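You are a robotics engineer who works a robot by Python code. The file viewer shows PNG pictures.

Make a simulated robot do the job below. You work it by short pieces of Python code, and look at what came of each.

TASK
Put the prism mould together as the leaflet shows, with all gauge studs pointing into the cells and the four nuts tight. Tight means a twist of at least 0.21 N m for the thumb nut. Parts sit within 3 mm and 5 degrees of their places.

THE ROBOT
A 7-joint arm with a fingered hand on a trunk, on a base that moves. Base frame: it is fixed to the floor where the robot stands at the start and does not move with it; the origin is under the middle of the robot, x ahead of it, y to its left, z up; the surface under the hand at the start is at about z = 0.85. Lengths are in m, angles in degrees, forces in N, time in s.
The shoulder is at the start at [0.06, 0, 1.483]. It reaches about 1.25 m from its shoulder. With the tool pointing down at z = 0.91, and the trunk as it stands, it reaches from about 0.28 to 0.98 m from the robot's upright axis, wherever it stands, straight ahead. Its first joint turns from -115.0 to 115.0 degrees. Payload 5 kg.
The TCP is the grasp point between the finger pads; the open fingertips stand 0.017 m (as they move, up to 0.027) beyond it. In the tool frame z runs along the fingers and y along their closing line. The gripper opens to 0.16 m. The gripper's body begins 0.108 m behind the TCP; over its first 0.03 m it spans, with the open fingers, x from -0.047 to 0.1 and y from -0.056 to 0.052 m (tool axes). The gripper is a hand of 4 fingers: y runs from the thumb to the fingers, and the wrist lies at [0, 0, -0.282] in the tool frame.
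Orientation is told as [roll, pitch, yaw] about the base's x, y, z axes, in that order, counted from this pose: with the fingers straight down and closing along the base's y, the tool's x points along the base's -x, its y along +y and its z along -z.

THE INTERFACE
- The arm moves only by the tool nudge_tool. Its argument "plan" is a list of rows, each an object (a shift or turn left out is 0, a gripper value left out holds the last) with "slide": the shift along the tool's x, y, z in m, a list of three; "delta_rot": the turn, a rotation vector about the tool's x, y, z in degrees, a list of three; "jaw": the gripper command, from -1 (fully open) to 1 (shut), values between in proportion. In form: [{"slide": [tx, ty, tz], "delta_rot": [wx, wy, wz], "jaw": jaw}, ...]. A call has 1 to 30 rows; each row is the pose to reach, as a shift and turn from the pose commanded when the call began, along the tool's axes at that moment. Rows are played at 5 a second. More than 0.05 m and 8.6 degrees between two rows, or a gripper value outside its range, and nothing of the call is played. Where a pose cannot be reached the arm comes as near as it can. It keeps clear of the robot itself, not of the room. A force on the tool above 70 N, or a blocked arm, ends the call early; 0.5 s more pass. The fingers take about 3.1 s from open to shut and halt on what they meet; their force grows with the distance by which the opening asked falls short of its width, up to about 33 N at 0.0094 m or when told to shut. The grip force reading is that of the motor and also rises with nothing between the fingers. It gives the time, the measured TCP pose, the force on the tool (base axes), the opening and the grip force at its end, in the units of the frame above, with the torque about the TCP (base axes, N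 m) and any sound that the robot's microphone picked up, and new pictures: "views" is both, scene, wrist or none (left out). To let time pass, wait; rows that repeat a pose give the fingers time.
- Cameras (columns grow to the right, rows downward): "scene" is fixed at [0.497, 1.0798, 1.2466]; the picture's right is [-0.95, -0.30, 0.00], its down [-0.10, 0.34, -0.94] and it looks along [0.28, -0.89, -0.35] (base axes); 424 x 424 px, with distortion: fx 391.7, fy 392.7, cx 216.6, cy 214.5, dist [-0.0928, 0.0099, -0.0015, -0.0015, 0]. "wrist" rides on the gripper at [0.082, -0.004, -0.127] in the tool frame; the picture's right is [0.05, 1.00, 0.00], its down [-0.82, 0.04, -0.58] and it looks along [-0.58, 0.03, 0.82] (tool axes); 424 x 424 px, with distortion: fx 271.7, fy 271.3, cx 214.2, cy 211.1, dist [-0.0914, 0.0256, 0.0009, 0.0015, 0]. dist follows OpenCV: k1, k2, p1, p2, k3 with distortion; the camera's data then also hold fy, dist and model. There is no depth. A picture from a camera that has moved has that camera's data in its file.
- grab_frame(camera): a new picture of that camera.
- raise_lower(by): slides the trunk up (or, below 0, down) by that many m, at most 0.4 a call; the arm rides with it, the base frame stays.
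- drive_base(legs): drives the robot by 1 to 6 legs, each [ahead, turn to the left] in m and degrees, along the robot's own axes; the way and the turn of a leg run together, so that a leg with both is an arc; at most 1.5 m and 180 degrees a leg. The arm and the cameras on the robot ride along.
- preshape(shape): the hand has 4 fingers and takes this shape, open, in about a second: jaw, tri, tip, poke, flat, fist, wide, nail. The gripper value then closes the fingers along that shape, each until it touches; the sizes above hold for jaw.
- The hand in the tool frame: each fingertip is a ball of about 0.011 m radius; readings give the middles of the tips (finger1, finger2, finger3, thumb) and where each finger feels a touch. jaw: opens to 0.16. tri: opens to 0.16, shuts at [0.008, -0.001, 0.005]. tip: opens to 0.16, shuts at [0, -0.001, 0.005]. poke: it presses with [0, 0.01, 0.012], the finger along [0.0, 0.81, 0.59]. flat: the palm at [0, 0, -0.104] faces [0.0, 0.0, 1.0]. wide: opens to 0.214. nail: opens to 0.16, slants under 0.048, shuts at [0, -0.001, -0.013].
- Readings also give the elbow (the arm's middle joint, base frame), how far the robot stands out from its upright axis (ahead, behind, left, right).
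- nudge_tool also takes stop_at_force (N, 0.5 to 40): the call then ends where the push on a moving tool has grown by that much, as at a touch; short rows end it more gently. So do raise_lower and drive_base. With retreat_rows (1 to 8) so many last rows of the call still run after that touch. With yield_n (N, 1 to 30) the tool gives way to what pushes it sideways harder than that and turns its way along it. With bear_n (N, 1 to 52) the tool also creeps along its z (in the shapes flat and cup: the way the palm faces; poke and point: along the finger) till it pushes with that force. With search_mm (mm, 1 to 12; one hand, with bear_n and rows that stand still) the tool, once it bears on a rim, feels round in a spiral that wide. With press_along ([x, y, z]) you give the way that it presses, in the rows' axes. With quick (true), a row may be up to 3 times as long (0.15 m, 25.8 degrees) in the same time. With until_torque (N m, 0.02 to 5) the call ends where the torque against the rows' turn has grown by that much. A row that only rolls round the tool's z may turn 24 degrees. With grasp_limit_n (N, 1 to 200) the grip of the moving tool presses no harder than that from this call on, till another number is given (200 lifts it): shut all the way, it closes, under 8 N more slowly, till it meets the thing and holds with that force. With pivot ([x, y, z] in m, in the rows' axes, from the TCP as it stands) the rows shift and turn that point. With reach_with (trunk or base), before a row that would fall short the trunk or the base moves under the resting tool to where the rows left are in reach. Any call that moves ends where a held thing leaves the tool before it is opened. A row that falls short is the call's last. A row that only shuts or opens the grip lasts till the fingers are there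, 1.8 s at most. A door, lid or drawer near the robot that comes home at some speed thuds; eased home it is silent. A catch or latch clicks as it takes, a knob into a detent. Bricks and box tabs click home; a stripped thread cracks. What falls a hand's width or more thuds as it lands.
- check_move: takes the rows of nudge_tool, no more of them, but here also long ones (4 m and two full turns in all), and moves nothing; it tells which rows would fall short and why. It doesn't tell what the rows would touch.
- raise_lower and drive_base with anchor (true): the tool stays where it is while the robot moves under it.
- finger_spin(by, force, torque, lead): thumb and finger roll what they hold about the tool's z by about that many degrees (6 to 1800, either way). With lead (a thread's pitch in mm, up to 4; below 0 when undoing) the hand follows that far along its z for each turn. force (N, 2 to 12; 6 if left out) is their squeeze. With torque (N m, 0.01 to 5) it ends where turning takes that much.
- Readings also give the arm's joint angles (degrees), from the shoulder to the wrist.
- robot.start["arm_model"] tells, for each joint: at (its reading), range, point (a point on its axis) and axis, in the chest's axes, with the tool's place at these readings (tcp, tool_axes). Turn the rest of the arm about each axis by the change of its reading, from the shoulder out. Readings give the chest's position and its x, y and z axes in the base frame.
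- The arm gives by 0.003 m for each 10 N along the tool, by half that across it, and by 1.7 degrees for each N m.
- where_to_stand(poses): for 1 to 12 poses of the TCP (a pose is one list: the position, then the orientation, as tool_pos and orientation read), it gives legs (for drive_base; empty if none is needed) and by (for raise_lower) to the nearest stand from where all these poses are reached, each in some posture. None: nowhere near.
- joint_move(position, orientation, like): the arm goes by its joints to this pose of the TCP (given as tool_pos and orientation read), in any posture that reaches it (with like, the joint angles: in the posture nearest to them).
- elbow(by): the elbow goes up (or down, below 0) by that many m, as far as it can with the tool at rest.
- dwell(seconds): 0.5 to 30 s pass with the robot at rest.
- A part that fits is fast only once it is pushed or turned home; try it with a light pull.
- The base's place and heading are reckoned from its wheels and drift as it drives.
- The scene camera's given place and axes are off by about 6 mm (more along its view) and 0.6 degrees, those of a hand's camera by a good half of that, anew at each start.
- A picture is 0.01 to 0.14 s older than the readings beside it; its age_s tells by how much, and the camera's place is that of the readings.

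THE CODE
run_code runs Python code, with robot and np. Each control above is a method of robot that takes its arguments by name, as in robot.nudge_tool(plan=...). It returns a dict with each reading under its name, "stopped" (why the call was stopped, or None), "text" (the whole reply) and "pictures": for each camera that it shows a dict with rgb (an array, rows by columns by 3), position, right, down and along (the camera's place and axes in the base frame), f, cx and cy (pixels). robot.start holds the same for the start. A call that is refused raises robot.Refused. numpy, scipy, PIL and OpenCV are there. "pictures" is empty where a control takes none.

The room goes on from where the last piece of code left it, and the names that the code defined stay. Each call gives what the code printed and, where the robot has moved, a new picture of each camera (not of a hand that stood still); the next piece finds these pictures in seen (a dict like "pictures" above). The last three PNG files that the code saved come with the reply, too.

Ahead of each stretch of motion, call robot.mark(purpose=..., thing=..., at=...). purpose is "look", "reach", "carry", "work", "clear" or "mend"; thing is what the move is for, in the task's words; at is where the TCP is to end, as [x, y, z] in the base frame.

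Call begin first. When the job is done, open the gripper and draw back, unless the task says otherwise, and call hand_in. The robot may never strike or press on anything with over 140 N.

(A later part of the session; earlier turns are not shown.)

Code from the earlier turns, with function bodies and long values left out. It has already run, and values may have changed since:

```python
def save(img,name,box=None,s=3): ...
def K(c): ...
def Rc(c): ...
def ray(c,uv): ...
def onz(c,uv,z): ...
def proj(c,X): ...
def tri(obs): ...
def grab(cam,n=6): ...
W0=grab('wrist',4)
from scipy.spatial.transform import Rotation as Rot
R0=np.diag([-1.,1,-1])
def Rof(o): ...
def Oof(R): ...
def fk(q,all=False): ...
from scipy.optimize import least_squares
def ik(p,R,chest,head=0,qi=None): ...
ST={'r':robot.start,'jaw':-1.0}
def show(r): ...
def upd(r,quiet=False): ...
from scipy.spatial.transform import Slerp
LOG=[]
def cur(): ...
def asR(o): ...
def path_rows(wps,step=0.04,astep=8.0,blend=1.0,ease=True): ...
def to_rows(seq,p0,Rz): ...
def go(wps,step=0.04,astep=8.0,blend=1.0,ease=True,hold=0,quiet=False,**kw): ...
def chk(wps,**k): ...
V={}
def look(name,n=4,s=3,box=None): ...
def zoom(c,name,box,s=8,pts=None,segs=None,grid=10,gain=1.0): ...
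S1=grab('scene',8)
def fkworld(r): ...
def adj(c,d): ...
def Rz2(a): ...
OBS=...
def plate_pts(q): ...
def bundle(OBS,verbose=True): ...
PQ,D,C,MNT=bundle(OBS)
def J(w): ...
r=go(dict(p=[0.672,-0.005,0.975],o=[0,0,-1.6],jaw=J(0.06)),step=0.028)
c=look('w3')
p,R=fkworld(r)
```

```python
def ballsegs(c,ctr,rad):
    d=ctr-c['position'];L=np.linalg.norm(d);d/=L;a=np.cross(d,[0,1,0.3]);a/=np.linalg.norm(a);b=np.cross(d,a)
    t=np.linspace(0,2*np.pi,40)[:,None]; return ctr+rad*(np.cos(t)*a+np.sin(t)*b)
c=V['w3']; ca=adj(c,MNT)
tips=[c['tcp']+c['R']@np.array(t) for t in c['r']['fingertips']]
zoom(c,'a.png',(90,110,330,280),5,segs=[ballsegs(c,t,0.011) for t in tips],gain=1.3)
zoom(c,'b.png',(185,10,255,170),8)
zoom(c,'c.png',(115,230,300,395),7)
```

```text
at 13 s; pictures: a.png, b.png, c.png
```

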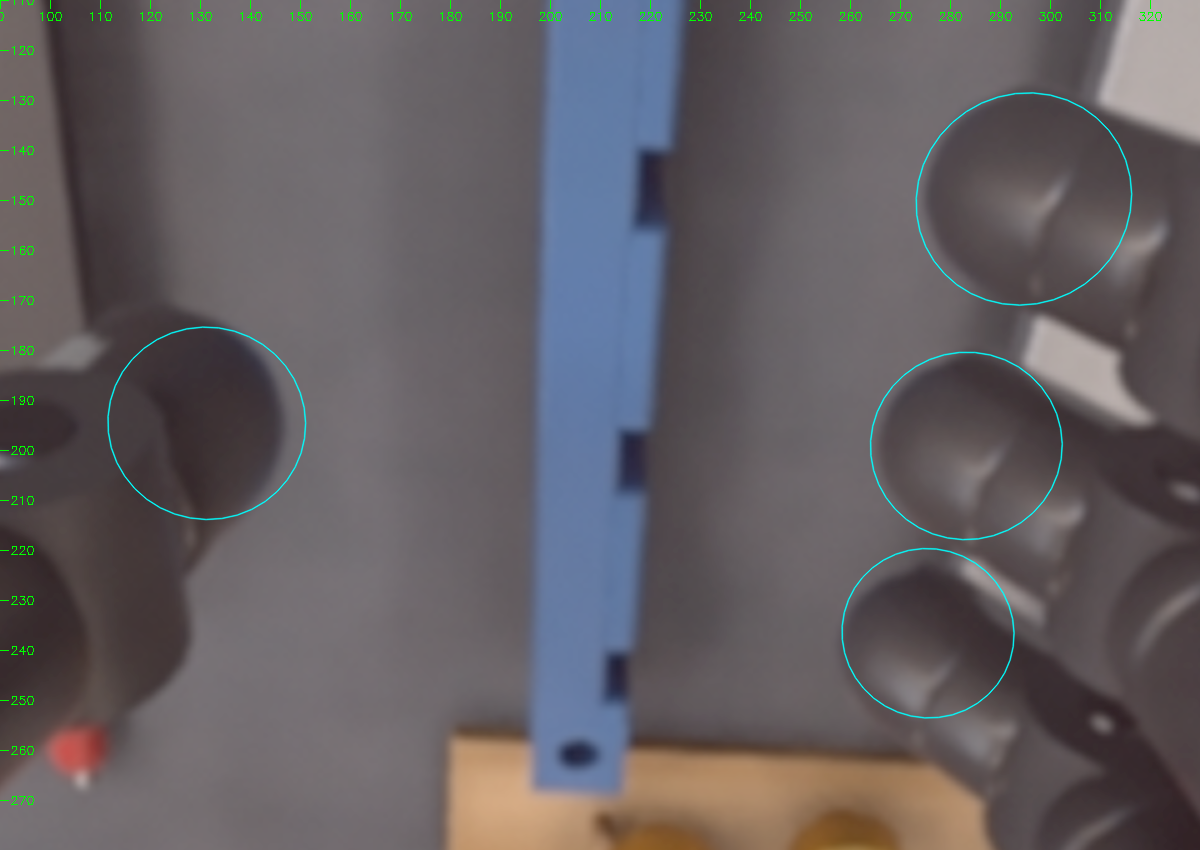

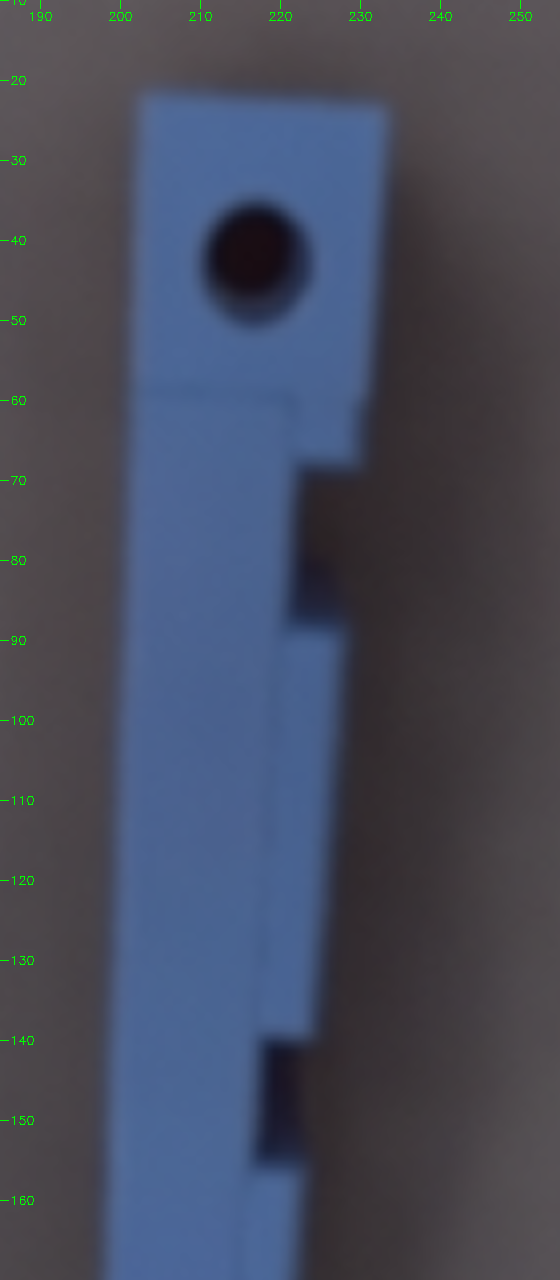

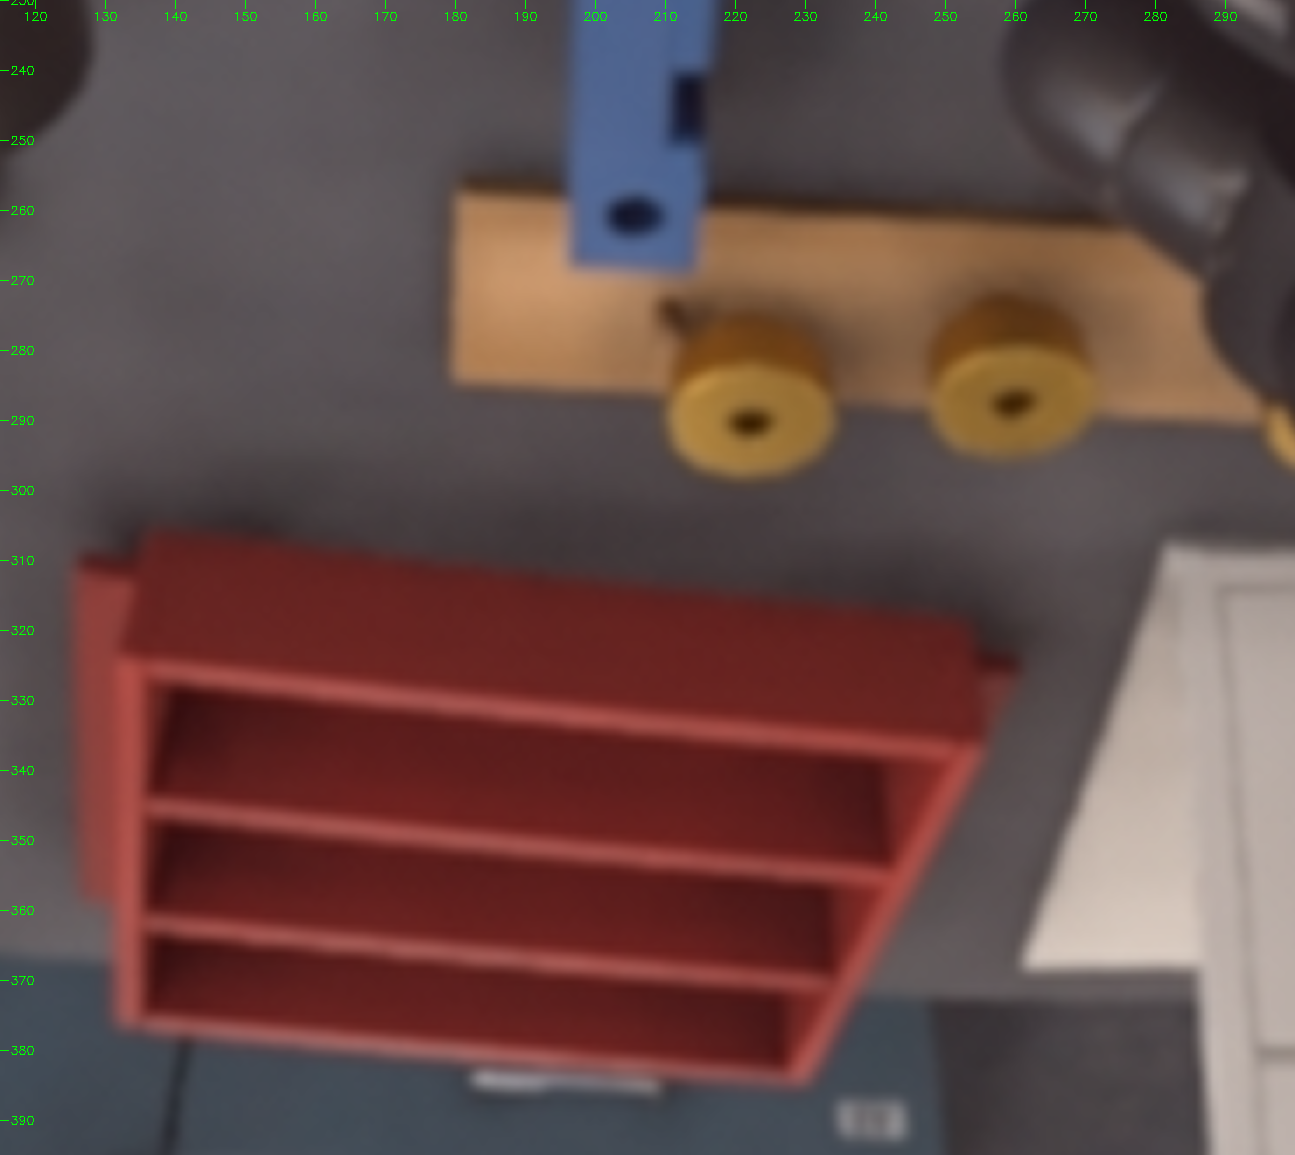

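```python
OBS['w3']=dict(bhN=(217.0,42.7),bhF=(205.5,260.8),n4=(222.1,290.3),n3=(259.6,287.5),dot=(210.6,274.2),rackF=(179.3,284.4),rackN=(180,257.3),hopNM=(131.7,323.4),hopNP=(256,336),hopFP=(230.7,385),hopFM=(131.3,376.8),
   bNMc=(202.2,21.6),bNPc=(233.7,23.0),bFMc=(196.2,268.1),bFPc=(214.2,269),bNM=(368.5,23.7))
OBS['w1'].update(rackN=(305,251.8),hopFM=(243.7,339.5),bFMc=(325.3,258.3))
OBS['w2'].update(bNMc=(25.6,67.4),bNPc=(43.8,67.8),bFPc=(81.5,231))
TIPOBS=[(np.array([0,-0.003,0.006]),proj(V['w3'],V['w3']['tcp']+V['w3']['R']@np.array([0,-0.003,0.006]))+np.array([-1,0]),'w3')]
def bundle(OBS,verbose=True):
    views=list(OBS); q0_=np.array([0.685,0.2,0.86,-3,0.12,0.14,0.1,0.12,0.065]); fixed=plate_pts(q0_)
    names=[n for n in sorted({n for v in OBS for n in OBS[v]}) if n not in fixed and sum(n in OBS[v] for v in OBS)>1]
    X0=[tri([(V[v],OBS[v][n]) for v in views if n in OBS[v]])[0] for n in names]
    x0=np.r_[q0_,np.zeros(6),np.zeros(6*len(views)),np.ravel(X0)]
    def unpack(x):
        D=plate_pts(x[:9]); m=x[9:15]; dv=x[15:15+6*len(views)].reshape(-1,6)
        D.update(dict(zip(names,x[15+6*len(views):].reshape(-1,3))))
        C={v:adj(V[v],dv[i]+(0 if v=='S' else m)) for i,v in enumerate(views)}
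        return D,C,m,dv
    def f(x):
        D,C,m,dv=unpack(x); res=[m[:3]/0.003,m[3:]/0.006]
        for X,u,v in TIPOBS: res.append((proj(adj(V[v],m),V[v]['tcp']+V[v]['R']@X)-u)/2.0)
        for i,v in enumerate(views):
            ns=[n for n in OBS[v] if n in D]
            res.append(((proj(C[v],[D[n] for n in ns])-np.array([OBS[v][n] for n in ns]))/0.35).ravel())
            res+= [dv[i,:3]/0.01,dv[i,3:]/0.015] if v=='S' else [dv[i,:3]/0.0005,dv[i,3:]/0.0015]
        return np.concatenate(res)
    s=least_squares(f,x0,x_scale='jac',loss='soft_l1',f_scale=2); D,C,m,dv=unpack(s.x)
    sd=np.sqrt(np.diag(np.linalg.inv(s.jac.T@s.jac)))
    if verbose:
        print('plate',s.x[:9],'\n  sd',sd[:9]); print('mount',m,'\n  sd',sd[9:15])
        for i,v in enumerate(views):
            ns=[n for n in OBS[v] if n in D]; e=proj(C[v],[D[n] for n in ns])-np.array([OBS[v][n] for n in ns])
            print(v,dv[i],'rms',e.std().round(2),[(n,x.round(1).tolist()) for n,x in zip(ns,e) if np.abs(x).max()>0.7])
        for n in names: print(n,D[n])
    return s.x[:9],D,C,m
PQ,D,C,MNT=bundle(OBS)
ctr=(D['bhN']+D['bhF'])/2; d=D['bhF']-D['bhN']; yawb=np.degrees(np.arctan2(d[1],d[0])); print(ctr,yawb,np.linalg.norm(d))
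G=onz(C['w3'],[(202.2,21.6),(233.7,23),(196.2,268.1),(214.2,269),(222.3,68.2),(230.2,68.6),(221,88.3),(228.5,88.8),(217.7,139.8),(224.3,140),(216.7,155.7),(223,156),(213.8,195.8),(213.3,208.2),(211,240.3),(210.6,250.4),(210,42.5),(224,43),(217,34.5),(217,51),(231,59.5)],ctr[2])
print(((G-ctr)@Rz2(yawb)*1000).round(1)[:,:2].tolist())
```

```text
plate [ 0.6889  0.2207  0.8676 -3.6317  0.1197  0.1402  0.1002  0.1184  0.0622] 
  sd [0.002  0.0013 0.0028 0.1646 0.0004 0.0005 0.0004 0.0004 0.0005]
mount [-0.0003  0.0014  0.      0.0112  0.007   0.0005] 
  sd [0.0011 0.0011 0.0029 0.0023 0.0025 0.0025]
w1 [ 0.0001 -0.     -0.0001 -0.0007  0.0007 -0.0003] rms 0.18 []
w2 [ 0.0001 -0.0002 -0.0002  0.002   0.0001 -0.0003] rms 0.17 []
S [-0.0068 -0.0082  0.0086 -0.0029  0.0029  0.0178] rms 0.29 [('tFM', [-0.5, 1.2])]
w3 [-0.0002  0.0002  0.0004 -0.0004 -0.0004  0.0006] rms 0.12 []
bFMc [ 0.8101 -0.0184  0.8936]
bFPc [0.8109 0.0013 0.8931]
bNMc [ 0.5863 -0.0127  0.8934]
bNPc [0.5866 0.0076 0.8935]
bhF [ 0.7996 -0.0086  0.8927]
bhN [ 0.5983 -0.0028  0.8939]
dot [ 0.8555 -0.0019  0.861 ]
hopFM [ 1.0801 -0.1333  0.8935]
hopFP [1.1071 0.0381 0.8937]
hopNM [ 0.9195 -0.1061  0.8934]
hopNP [0.9468 0.0637 0.8928]
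n1 [0.8685 0.1836 0.8772]
n2 [0.8639 0.1218 0.8778]
n3 [0.8604 0.0594 0.8775]
n4 [0.8664 0.0127 0.8774]
rackF [ 0.8777 -0.0434  0.8595]
rackN [ 0.8296 -0.0403  0.8573]
[ 0.6989 -0.0057  0.8933] -1.640025619612716 0.20138589827320805
[[-112.4, -10.2], [-112.7, 10.1], [111.7, -9.5], [112.1, 10.1], [-85.1, 4.7], [-85.1, 10.2], [-71.7, 4.7], [-71.7, 10.1], [-33.0, 4.8], [-33.1, 10.0], [-19.5, 4.8], [-19.5, 10.0], [18.9, 4.6], [32.2, 4.9], [71.1, 4.7], [84.8, 4.9], [-100.5, -4.6], [-100.7, 4.7], [-105.5, -0.3], [-95.7, 0.3], [-90.9, 10.2]]
at 13 s; pictures: none, as the robot has not moved
```

```python
RCAM=Rc(W0)@R0; CAMP=np.array([0.0819,-0.0043,-0.127])
def campose(c):
    R=Rc(c).T@RCAM; return np.array(c['position'])-R@CAMP,R
def cur():
    return campose(robot.grab_frame(camera='wrist')['pictures']['wrist'])
def pp():
    p,R=cur(); print('pose',p,Oof(R).round(2)); return p,R
for k in ('w1','w2','w3'):
    p,R=campose(V[k]); print(k,p,Oof(R),V[k]['r']['tool_pos'],V[k]['r']['orientation'])
def show(r):
    keys=['clock','stopped','tool_pos','orientation','wrist_force','moment','opening','gripper_force']
    print(' | '.join(f"{k}:{r.get(k)}" for k in keys))
    extra=[k for k in r if k not in keys+['text','pictures','shape','fingertips','joint angles','elbow','trunk travel left (down, up)','robot x, y, heading','stands out','chest position','chest axes'] and not k.startswith('joints allow')]
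    for k in extra: print('   ',k,r[k])
def grip(j,n=1,**kw):
    r=robot.nudge_tool(plan=[dict(jaw=float(j))]*n,**kw); ST['jaw']=j; return upd(r)
r=go([dict(p=[0.697,-0.0045,0.925],o=[0,0,-1.64],jaw=J(0.05)),dict(p=[0.699,-0.0045,0.887],jaw=J(0.042))],step=0.02)
pp(); print(r['fingertips'])
r=grip(1.0,2); print(r['fingertips']); pp()
c=look('w4')
```

```text
w1 [ 0.5638 -0.2269  1.1057] [-0.1701 -0.0472 -0.6824] [0.5637, -0.2277, 1.1056] [0.0, -0.1, -0.5]
w2 [0.6304 0.1913 1.079 ] [-0.1234  0.1024 -0.2437] [0.6306, 0.1901, 1.0791] [-0.2, 0.1, -0.2]
w3 [ 0.6722 -0.0035  0.9728] [ 0.0323  0.0043 -1.604 ] [0.6733, -0.0038, 0.9734] [0.0, 0.0, -1.6]
clock:14.3 | stopped:None | tool_pos:[0.6987, -0.005, 0.8895] | orientation:[0.0, 0.0, -1.4] | wrist_force:[-0.3, 0.4, -0.3] | moment:[-0.03, 0.0, -0.02] | opening:0.0405 | gripper_force:0.0
pose [ 0.6992 -0.0037  0.8891] [-0.05 -0.04 -1.51]
[[0.0301, 0.03, 0.0066], [0.0, 0.0296, 0.0061], [-0.0303, 0.0304, 0.0051], [-0.001, -0.0317, 0.0028]]
clock:16.9 | stopped:None | tool_pos:[0.6998, -0.0052, 0.8886] | orientation:[0.0, 0.0, -1.4] | wrist_force:[-0.6, -0.6, 0.6] | moment:[0.03, -0.01, 0.0] | opening:0.0177 | gripper_force:23.5
    mean force [-0.06, 0.3, 0.14]
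    touch [[0.0299, 0.0097, 0.0062], [0.0, 0.0101, 0.0063], [-0.0346, 0.0105, 0.0059], [-0.0004, -0.0096, 0.0032]]
[[0.03, 0.0183, 0.0056], [0.0004, 0.0175, 0.0064], [-0.0297, 0.017, 0.0057], [0.0004, -0.0202, 0.0028]]
pose [ 0.6989 -0.0051  0.8874] [ 0.06 -0.   -1.62]
at 17 s; pictures: scene, wrist, w4.png
```

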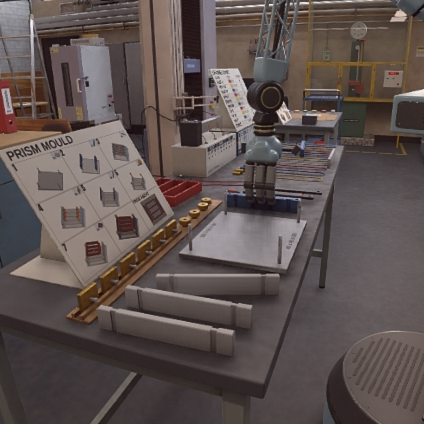

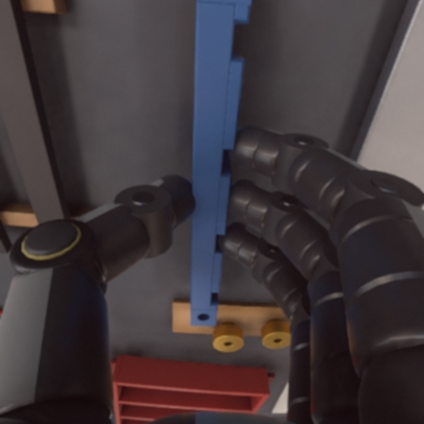

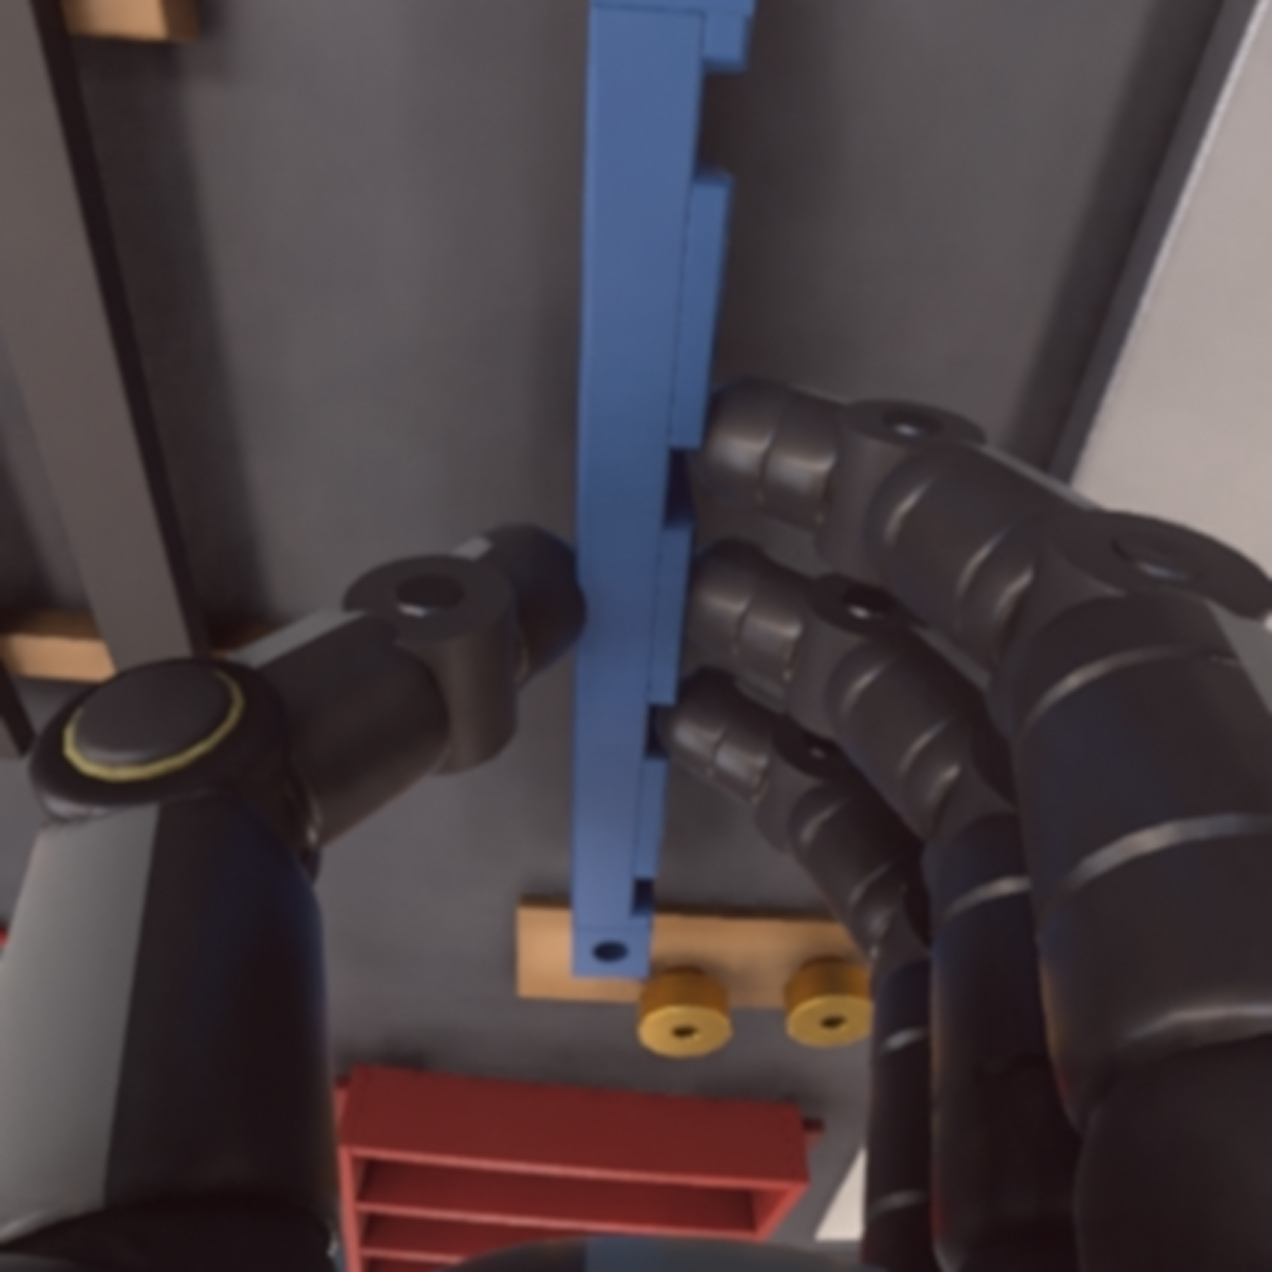

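```python
from scipy.ndimage import map_coordinates, gaussian_filter1d
def edge_meas(c,segs,w,spacing=3.0,mask=None,thr=2.0):
    img=c['rgb'].astype(np.float32); out=[]; s=np.arange(-w-1,w+1.01,0.25)
    for i,(A,B) in enumerate(segs):
        ua,ub=proj(c,[A,B]); L=np.linalg.norm(ua-ub)
        if not np.isfinite(L) or L>900 or L<0.3: continue
        n=max(1,int(L/spacing)); ts=(np.arange(n)+0.5)/n
        X=A[None]+ts[:,None]*(B-A)[None]; u=proj(c,X).reshape(-1,2); u2=proj(c,X+1e-4*(B-A)/np.linalg.norm(B-A)).reshape(-1,2)
        tg=u2-u; tg/=np.linalg.norm(tg,axis=1)[:,None]; nr=np.c_[-tg[:,1],tg[:,0]]
        for t,uu,tt,nn in zip(ts,u,tg,nr):
            if min(uu)<2 or max(uu)>421: continue
            if mask is not None and mask[int(round(uu[1])),int(round(uu[0]))]: continue
            pts=uu[None,None]+s[:,None,None]*nn+np.array([-0.7,0,0.7])[None,:,None]*tt
            pr=np.stack([map_coordinates(img[...,k],[pts[...,1],pts[...,0]],order=1,mode='nearest').mean(1) for k in range(3)],1)
            g=np.linalg.norm(gaussian_filter1d(pr,2.0,axis=0,order=1,mode='nearest'),axis=1)*4
            pk=[k for k in range(4,len(s)-4) if g[k]>=g[k-1] and g[k]>g[k+1] and g[k]>thr]
            if not pk: continue
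            k=max(pk,key=lambda k:g[k]*np.exp(-0.5*(s[k]/(w+0.3))**2))
            d=s[k]+0.25*0.5*(g[k-1]-g[k+1])/(g[k-1]-2*g[k]+g[k+1])
            out.append((i,t,*(uu+d*nn),*nn,min(1,g[k]/10)))
    return np.array(out).reshape(-1,7)
def fit_edges(items,x0,sd,ws=(4,2.5,1.5,1.2),verbose=True,prior=None,spacing=3.0):
    """items: list of (camfn(x), segfn(x), mask)"""
    x0=np.array(x0,float);sd=np.array(sd,float);x=x0.copy(); xp=x0 if prior is None else np.array(prior,float)
    for w in ws:
        M=[edge_meas(cf(x),np.array(sf(x)),w,spacing,mk) for cf,sf,mk in items]
        def f(z):
            xx=xp+z*sd; res=[z]
            for (cf,sf,mk),m in zip(items,M):
                if not len(m): continue
                S=np.array(sf(xx))[m[:,0].astype(int)]; X=S[:,0]+m[:,1:2]*(S[:,1]-S[:,0])
                res.append(((proj(cf(xx),X).reshape(-1,2)-m[:,2:4])*m[:,4:6]).sum(1)*m[:,6]/0.3)
            return np.concatenate(res)
        s=least_squares(f,(x-xp)/sd,loss='soft_l1' if w>2 else 'cauchy',f_scale=1.5,diff_step=None); x=xp+s.x*sd
    e=s.fun[len(x):]*0.3; cov=np.linalg.inv(s.jac.T@s.jac)
    if verbose: print('fit',x,'\n  sd',np.sqrt(np.diag(cov))*sd,'n',len(e),'mad px',np.median(np.abs(e)).round(2))
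    return x
def xf(segs,p,R): return np.array(segs)@R.T+p
def Re(e): return Rot.from_euler('xyz',e,degrees=True).as_matrix()
def circ(ctr,r,n=12):
    t=np.linspace(0,2*np.pi,n+1); P=np.array(ctr)+r/np.cos(np.pi/n)**0.7*np.c_[np.cos(t),np.sin(t),0*t]; return [(P[i],P[i+1]) for i in range(n)]
def block_segs():
    # origin: middle of top face; x along; grooves on +y
    a=lambda *v:np.array(v,float)/1000; S=[(a(-112,-10,0),a(112,-10,0)),(a(-112,-9,0),a(-112,9,0)),(a(112,-9,0),a(112,9,0))]
    ed=[-112,-84.8,-71.3,-32.7,-19.3,19.3,32.7,71.3,84.8,112]
    for i in range(9):
        y=10 if i%2==0 else 4.7; S.append((a(ed[i]+1.5,y,0),a(ed[i+1]-1.5,y,0)))
    for e in ed[1:-1]: S.append((a(e,6,0),a(e,9,0)))
    S+=circ(a(100.5,0,0),0.0047,8)+circ(a(-100.5,0,0),0.0047,8)
    return np.array(S)
BS=block_segs()
def wc(c): return adj(c,MNT)
def fit_obj(cs,segs,p,e,sd=(0.003,0.003,0.002,0.3,0.5,1.5),mask=None,**k):
    x=fit_edges([((lambda x,c=c:c),(lambda x:xf(segs,x[:3],Re(x[3:]))),mask) for c in cs],np.r_[p,e],sd,**k); return x
c=wc(V['w3']); x3=fit_obj([c],BS,ctr,[0,0,yawb])
c=wc(V['w4']); x4=fit_obj([c],BS,ctr,[0,0,yawb])
zoom(c,'a.png',(150,0,290,350),4,segs=xf(BS,x4[:3],Re(x4[3:])))
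zoom(c,'b.png',(100,290,300,420),6)
```

```text
fit [ 0.6981 -0.0054  0.8936  0.0269  0.051  -1.506 ] 
  sd [0.0001 0.     0.0002 0.2975 0.1441 0.0237] n 192 mad px 0.17
fit [ 0.6999 -0.0069  0.8903 -0.0521 -1.3413 -1.8164] 
  sd [0.0001 0.     0.0002 0.2965 0.0857 0.0156] n 226 mad px 0.22
at 17 s; pictures: a.png, b.png
```

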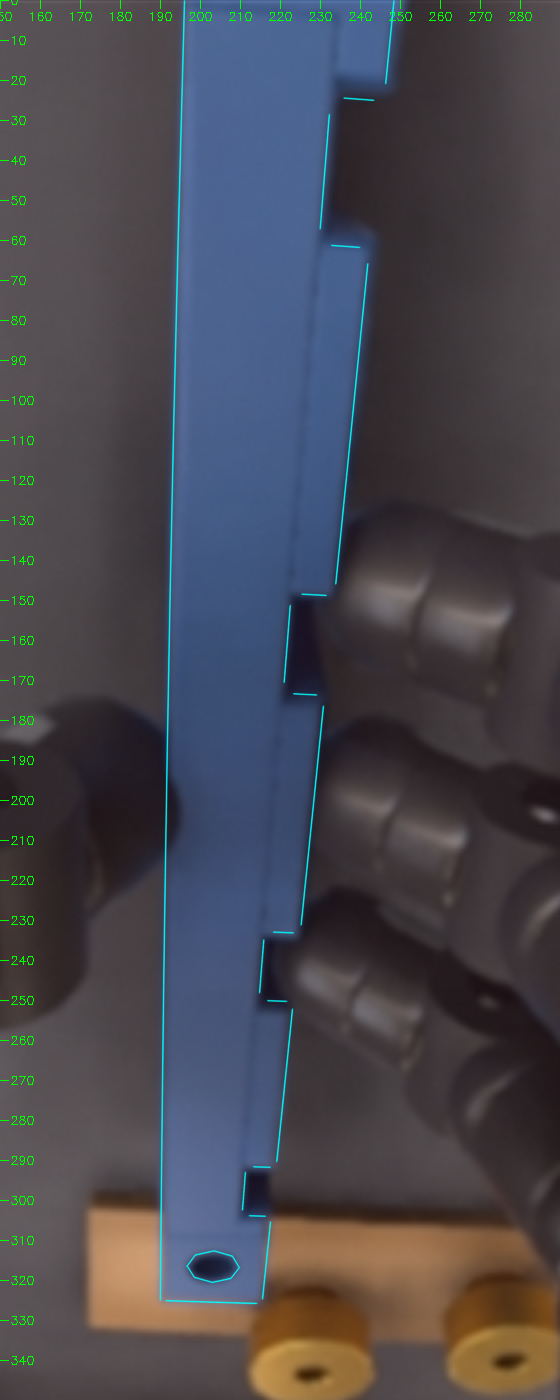

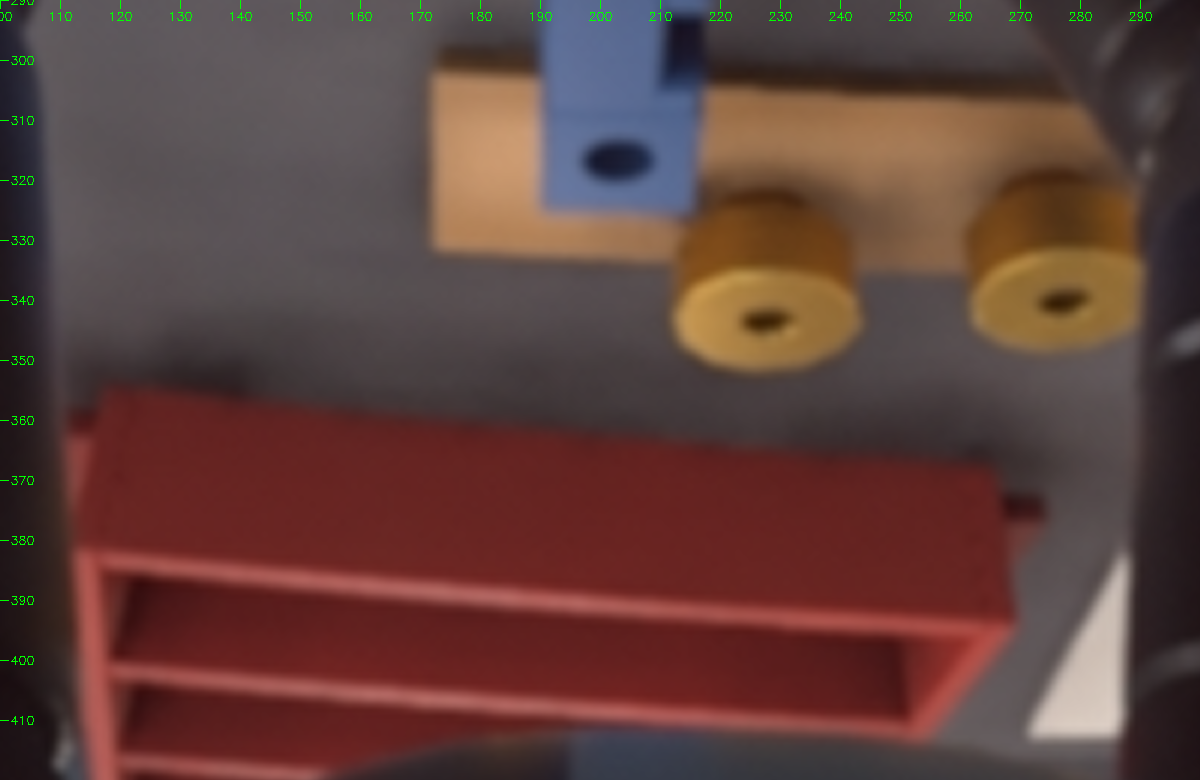

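```python
OBS['w4']=dict(n4=(227.5,343.4),n3=(277.1,340.2),rackF=(171.7,331.8),rackN=(171.7,301.8),hopNM=(112,381.3),hopNP=(269.3,393.5))
PQ,D,C,MNT=bundle(OBS)
c=C['w4']
G=onz(c,[(203,316.6),(190.1,325),(215.7,325.8),(229,148.7),(227,173.5),(219,233),(218,250.2),(213.5,291.8),(213.5,304),(240,23.3),(238,59.5)],(D['bhN'][2]+D['bhF'][2])/2)
print(G)
CMD={'p':None,'R':None}
CMD['p'],CMD['R']=cur()
def go(wps,step=0.04,astep=8.0,blend=1.0,ease=True,hold=0,quiet=False,**kw):
    if isinstance(wps,dict): wps=[wps]
    seq=path_rows(wps,step,astep,blend,ease); seq+= [seq[-1]]*hold
    nch=int(np.ceil(len(seq)/30)); per=int(np.ceil(len(seq)/nch))
    for i in range(0,len(seq),per):
        ch=seq[i:i+per]
        r=robot.nudge_tool(plan=to_rows(ch,CMD['p'],CMD['R']),**kw)
        ST['jaw']=float(np.clip(ch[-1][2],-1,1)); upd(r,quiet and not r['stopped']); LOG.append(r)
        CMD['p'],CMD['R']=ch[-1][0],ch[-1][1]
        if r['stopped'] or any(k in kw for k in ('bear_n','yield_n')):
            CMD['p'],CMD['R']=cur()
        if r['stopped']: break
    return r
def path_rows(wps,step=0.04,astep=8.0,blend=1.0,ease=True):
    p,R=CMD['p'],CMD['R']; j=ST['jaw']; Ps=[p];Rs=[R];Js=[j];T=[0.]
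    for w in wps:
        p2=np.array(w.get('p',Ps[-1]),float)+np.array(w.get('d',[0,0,0])); R2=asR(w['o']) if 'o' in w else Rs[-1]; j2=w.get('jaw',Js[-1])
        ang=np.degrees(Rot.from_matrix(R2@Rs[-1].T).magnitude())
        dt=max(np.linalg.norm(p2-Ps[-1])/w.get('step',step),ang/w.get('astep',astep),w.get('n',0),0.05)
        Ps.append(p2);Rs.append(R2);Js.append(j2);T.append(T[-1]+dt)
    T=np.array(T);Ps=np.array(Ps)
    sl=Slerp(T,Rot.from_matrix(np.array(Rs)))
    b=blend if (ease or len(wps)>1) else 0.0
    n=int(np.ceil(T[-1]+b-1e-6)); out=[]
    for k in range(1,n+1):
        tc=k*(T[-1]+b)/n-b/2
        ts=np.clip(tc+np.linspace(-b/2,b/2,9),0,T[-1])
        pp_=np.array([np.interp(ts,T,Ps[:,i]).mean() for i in range(3)])
        out.append((pp_,sl(ts).mean().as_matrix(),float(np.interp(ts,T,Js).mean())))
    return out
def pp():
    p,R=cur(); print('pose',p,Oof(R).round(2),' cmd',CMD['p'],Oof(CMD['R']).round(2)); return p,R
def PL(x,y,z=0): return PQ[:3]+Rz2(PQ[3])@np.array([x,y,z])
tg=PL(0,-PQ[7]); print(tg)
robot.mark(purpose='carry',thing='first end block',at=[tg[0],tg[1]+0.0013,0.901])
r=go([dict(d=[0,0,0.012],step=0.008),dict(p=[0.697,0.005,0.975],step=0.025),dict(p=[tg[0],tg[1]+0.0013,0.977],o=[0,0,PQ[3]+0.2],step=0.025)],blend=2,hold=2)
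pp(); c=look('w5'); S2=grab('scene',8); zoom(S2,'s.png',(205,155,315,235),11)
```

```text
plate [ 0.6893  0.2208  0.8673 -3.5872  0.1199  0.1403  0.1004  0.1185  0.0622] 
  sd [0.0019 0.0012 0.0027 0.1602 0.0004 0.0005 0.0003 0.0004 0.0005]
mount [-0.0004  0.0013  0.0001  0.0101  0.0072 -0.    ] 
  sd [0.0011 0.0011 0.0029 0.0023 0.0023 0.0025]
w1 [ 0.0001 -0.     -0.0001 -0.0006  0.0006 -0.0002] rms 0.18 []
w2 [ 0.0001 -0.0001 -0.0002  0.0022  0.0004 -0.0003] rms 0.17 []
S [-0.0062 -0.0081  0.0074 -0.0031  0.0018  0.0174] rms 0.3 [('tFM', [-0.4, 1.2])]
w3 [-0.0001  0.0003  0.0006 -0.0004 -0.0002  0.0005] rms 0.13 []
w4 [-0.0001 -0.0002 -0.0002 -0.0002 -0.0004 -0.0001] rms 0.13 []
bFMc [ 0.8104 -0.0182  0.8936]
bFPc [0.8114 0.0015 0.893 ]
bNMc [ 0.5867 -0.0127  0.8932]
bNPc [0.5869 0.0076 0.8932]
bhF [ 0.8    -0.0084  0.8926]
bhN [ 0.5986 -0.0028  0.8936]
dot [ 0.856  -0.0017  0.8609]
hopFM [ 1.0809 -0.133   0.8936]
hopFP [1.1077 0.0385 0.8939]
hopNM [ 0.9209 -0.1057  0.8928]
hopNP [0.948  0.0637 0.8923]
n1 [0.8692 0.1839 0.8769]
n2 [0.8646 0.122  0.8774]
n3 [0.8608 0.0598 0.8775]
n4 [0.8669 0.0129 0.8773]
rackF [ 0.8783 -0.0433  0.8593]
rackN [ 0.8298 -0.0402  0.8577]
[[ 0.7997 -0.0103  0.8931]
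 [ 0.8114 -0.0204  0.8931]
 [ 0.812  -0.0003  0.8931]
 [ 0.6659  0.0015  0.8931]
 [ 0.679   0.0013  0.8931]
 [ 0.7174 -0.0013  0.8931]
 [ 0.7309 -0.0014  0.8931]
 [ 0.7701 -0.0031  0.8931]
 [ 0.7839 -0.0027  0.8931]
 [ 0.6148  0.0028  0.8931]
 [ 0.6276  0.003   0.8931]]
[0.6819 0.1026 0.8673]
clock:19.6 | stopped:None | tool_pos:[0.6826, 0.1037, 0.9796] | orientation:[0.0, -0.2, -3.0] | wrist_force:[-0.7, -0.1, -4.9] | moment:[0.02, 0.03, -0.05] | opening:0.0165 | gripper_force:32.9
    mean force [-0.29, 0.26, -4.17]
    touch [[0.0305, 0.0105, 0.0065], [-0.0001, 0.0107, 0.0055], [-0.0355, 0.0094, 0.006], [0.0, -0.0105, 0.0035]]
pose [0.6828 0.1045 0.9788] [-0.09 -0.17 -3.2 ]  cmd [0.6819 0.1039 0.977 ] [ 0.    0.   -3.39]
at 20 s; pictures: scene, wrist, w5.png, s.png
```

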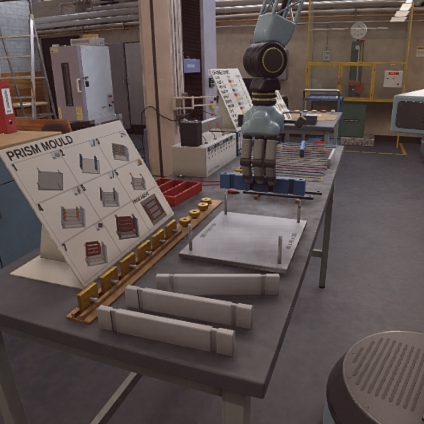

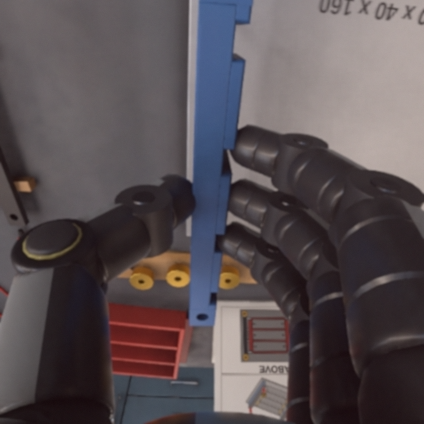

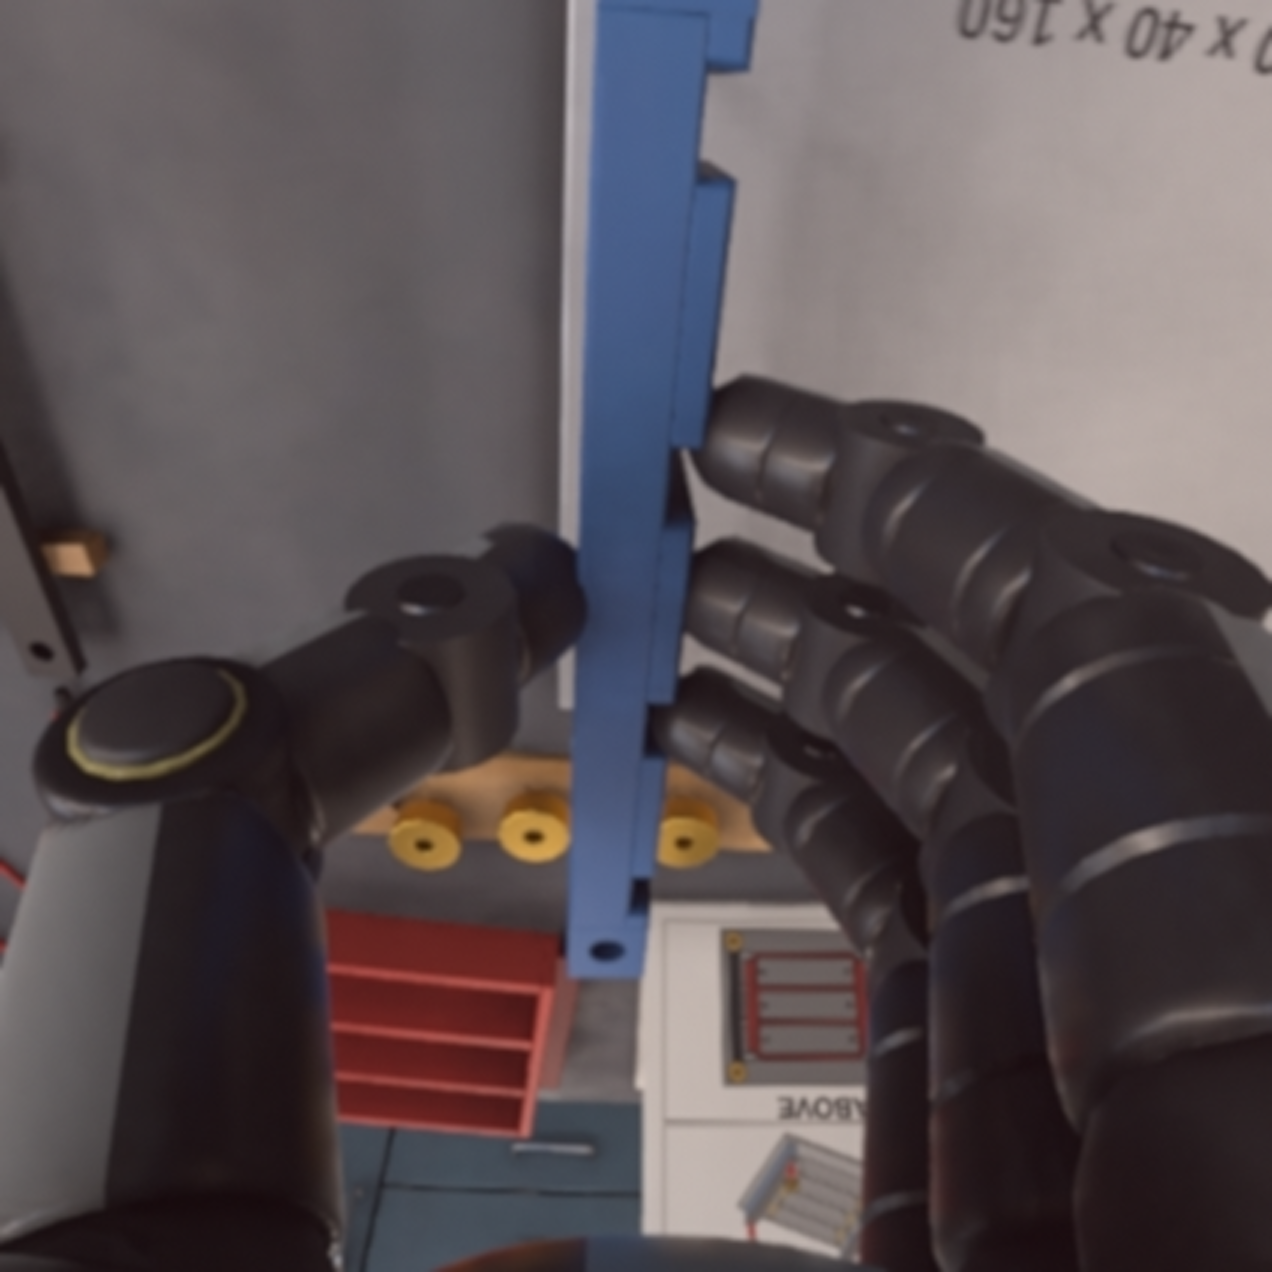

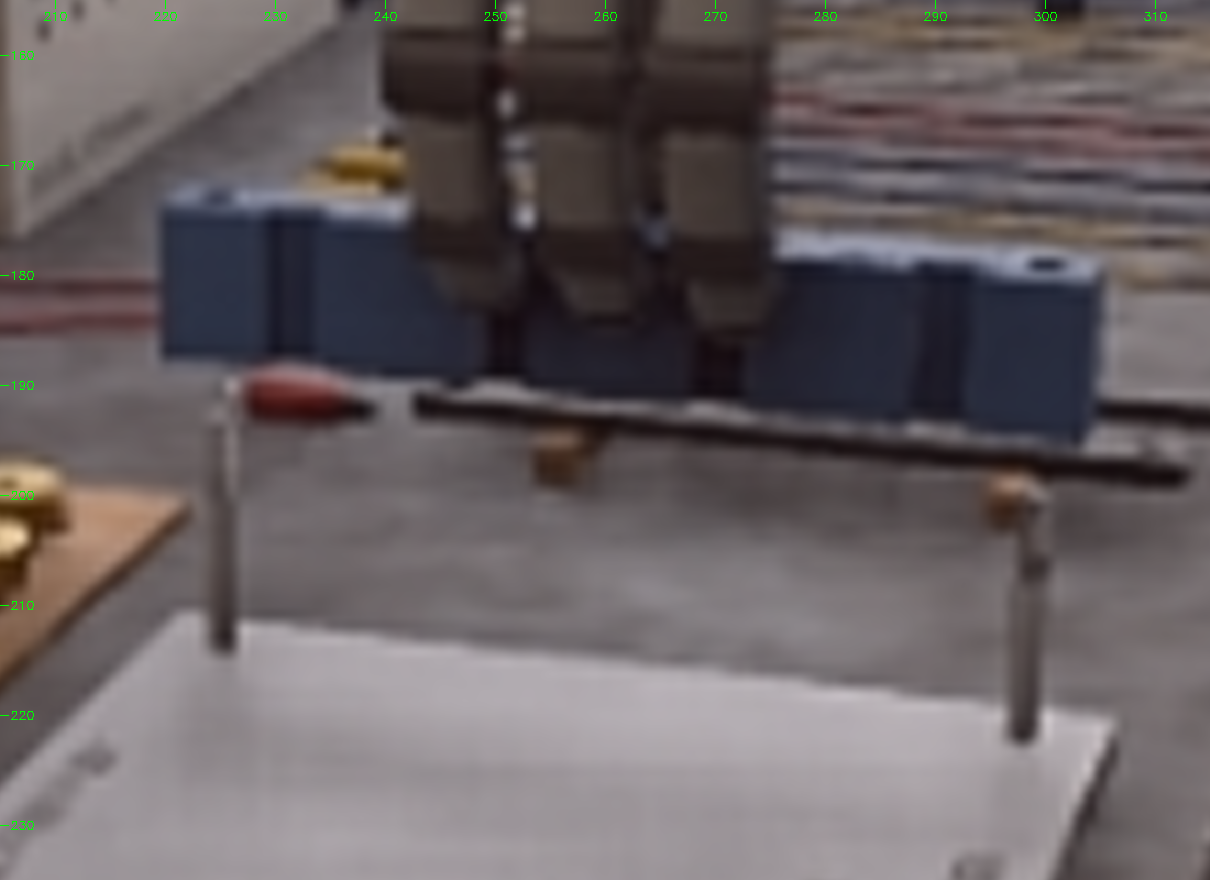

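```python
c=wc(V['w5']); V['S2']=S2
Pp=plate_pts(PQ)
psegs=[(Pp['cNM'],Pp['cFM']),(Pp['cFM'],Pp['cFP']),(Pp['bFM'],Pp['tFM']),(Pp['bNM'],Pp['tNM'])]
zoom(c,'a.png',(180,0,260,110),11,segs=psegs,gain=1.2)
zoom(c,'b.png',(175,135,250,255),10,segs=psegs,gain=1.3)
zoom(c,'c.png',(120,255,300,390),7)
```

```text
at 20 s; pictures: a.png, b.png, c.png
```

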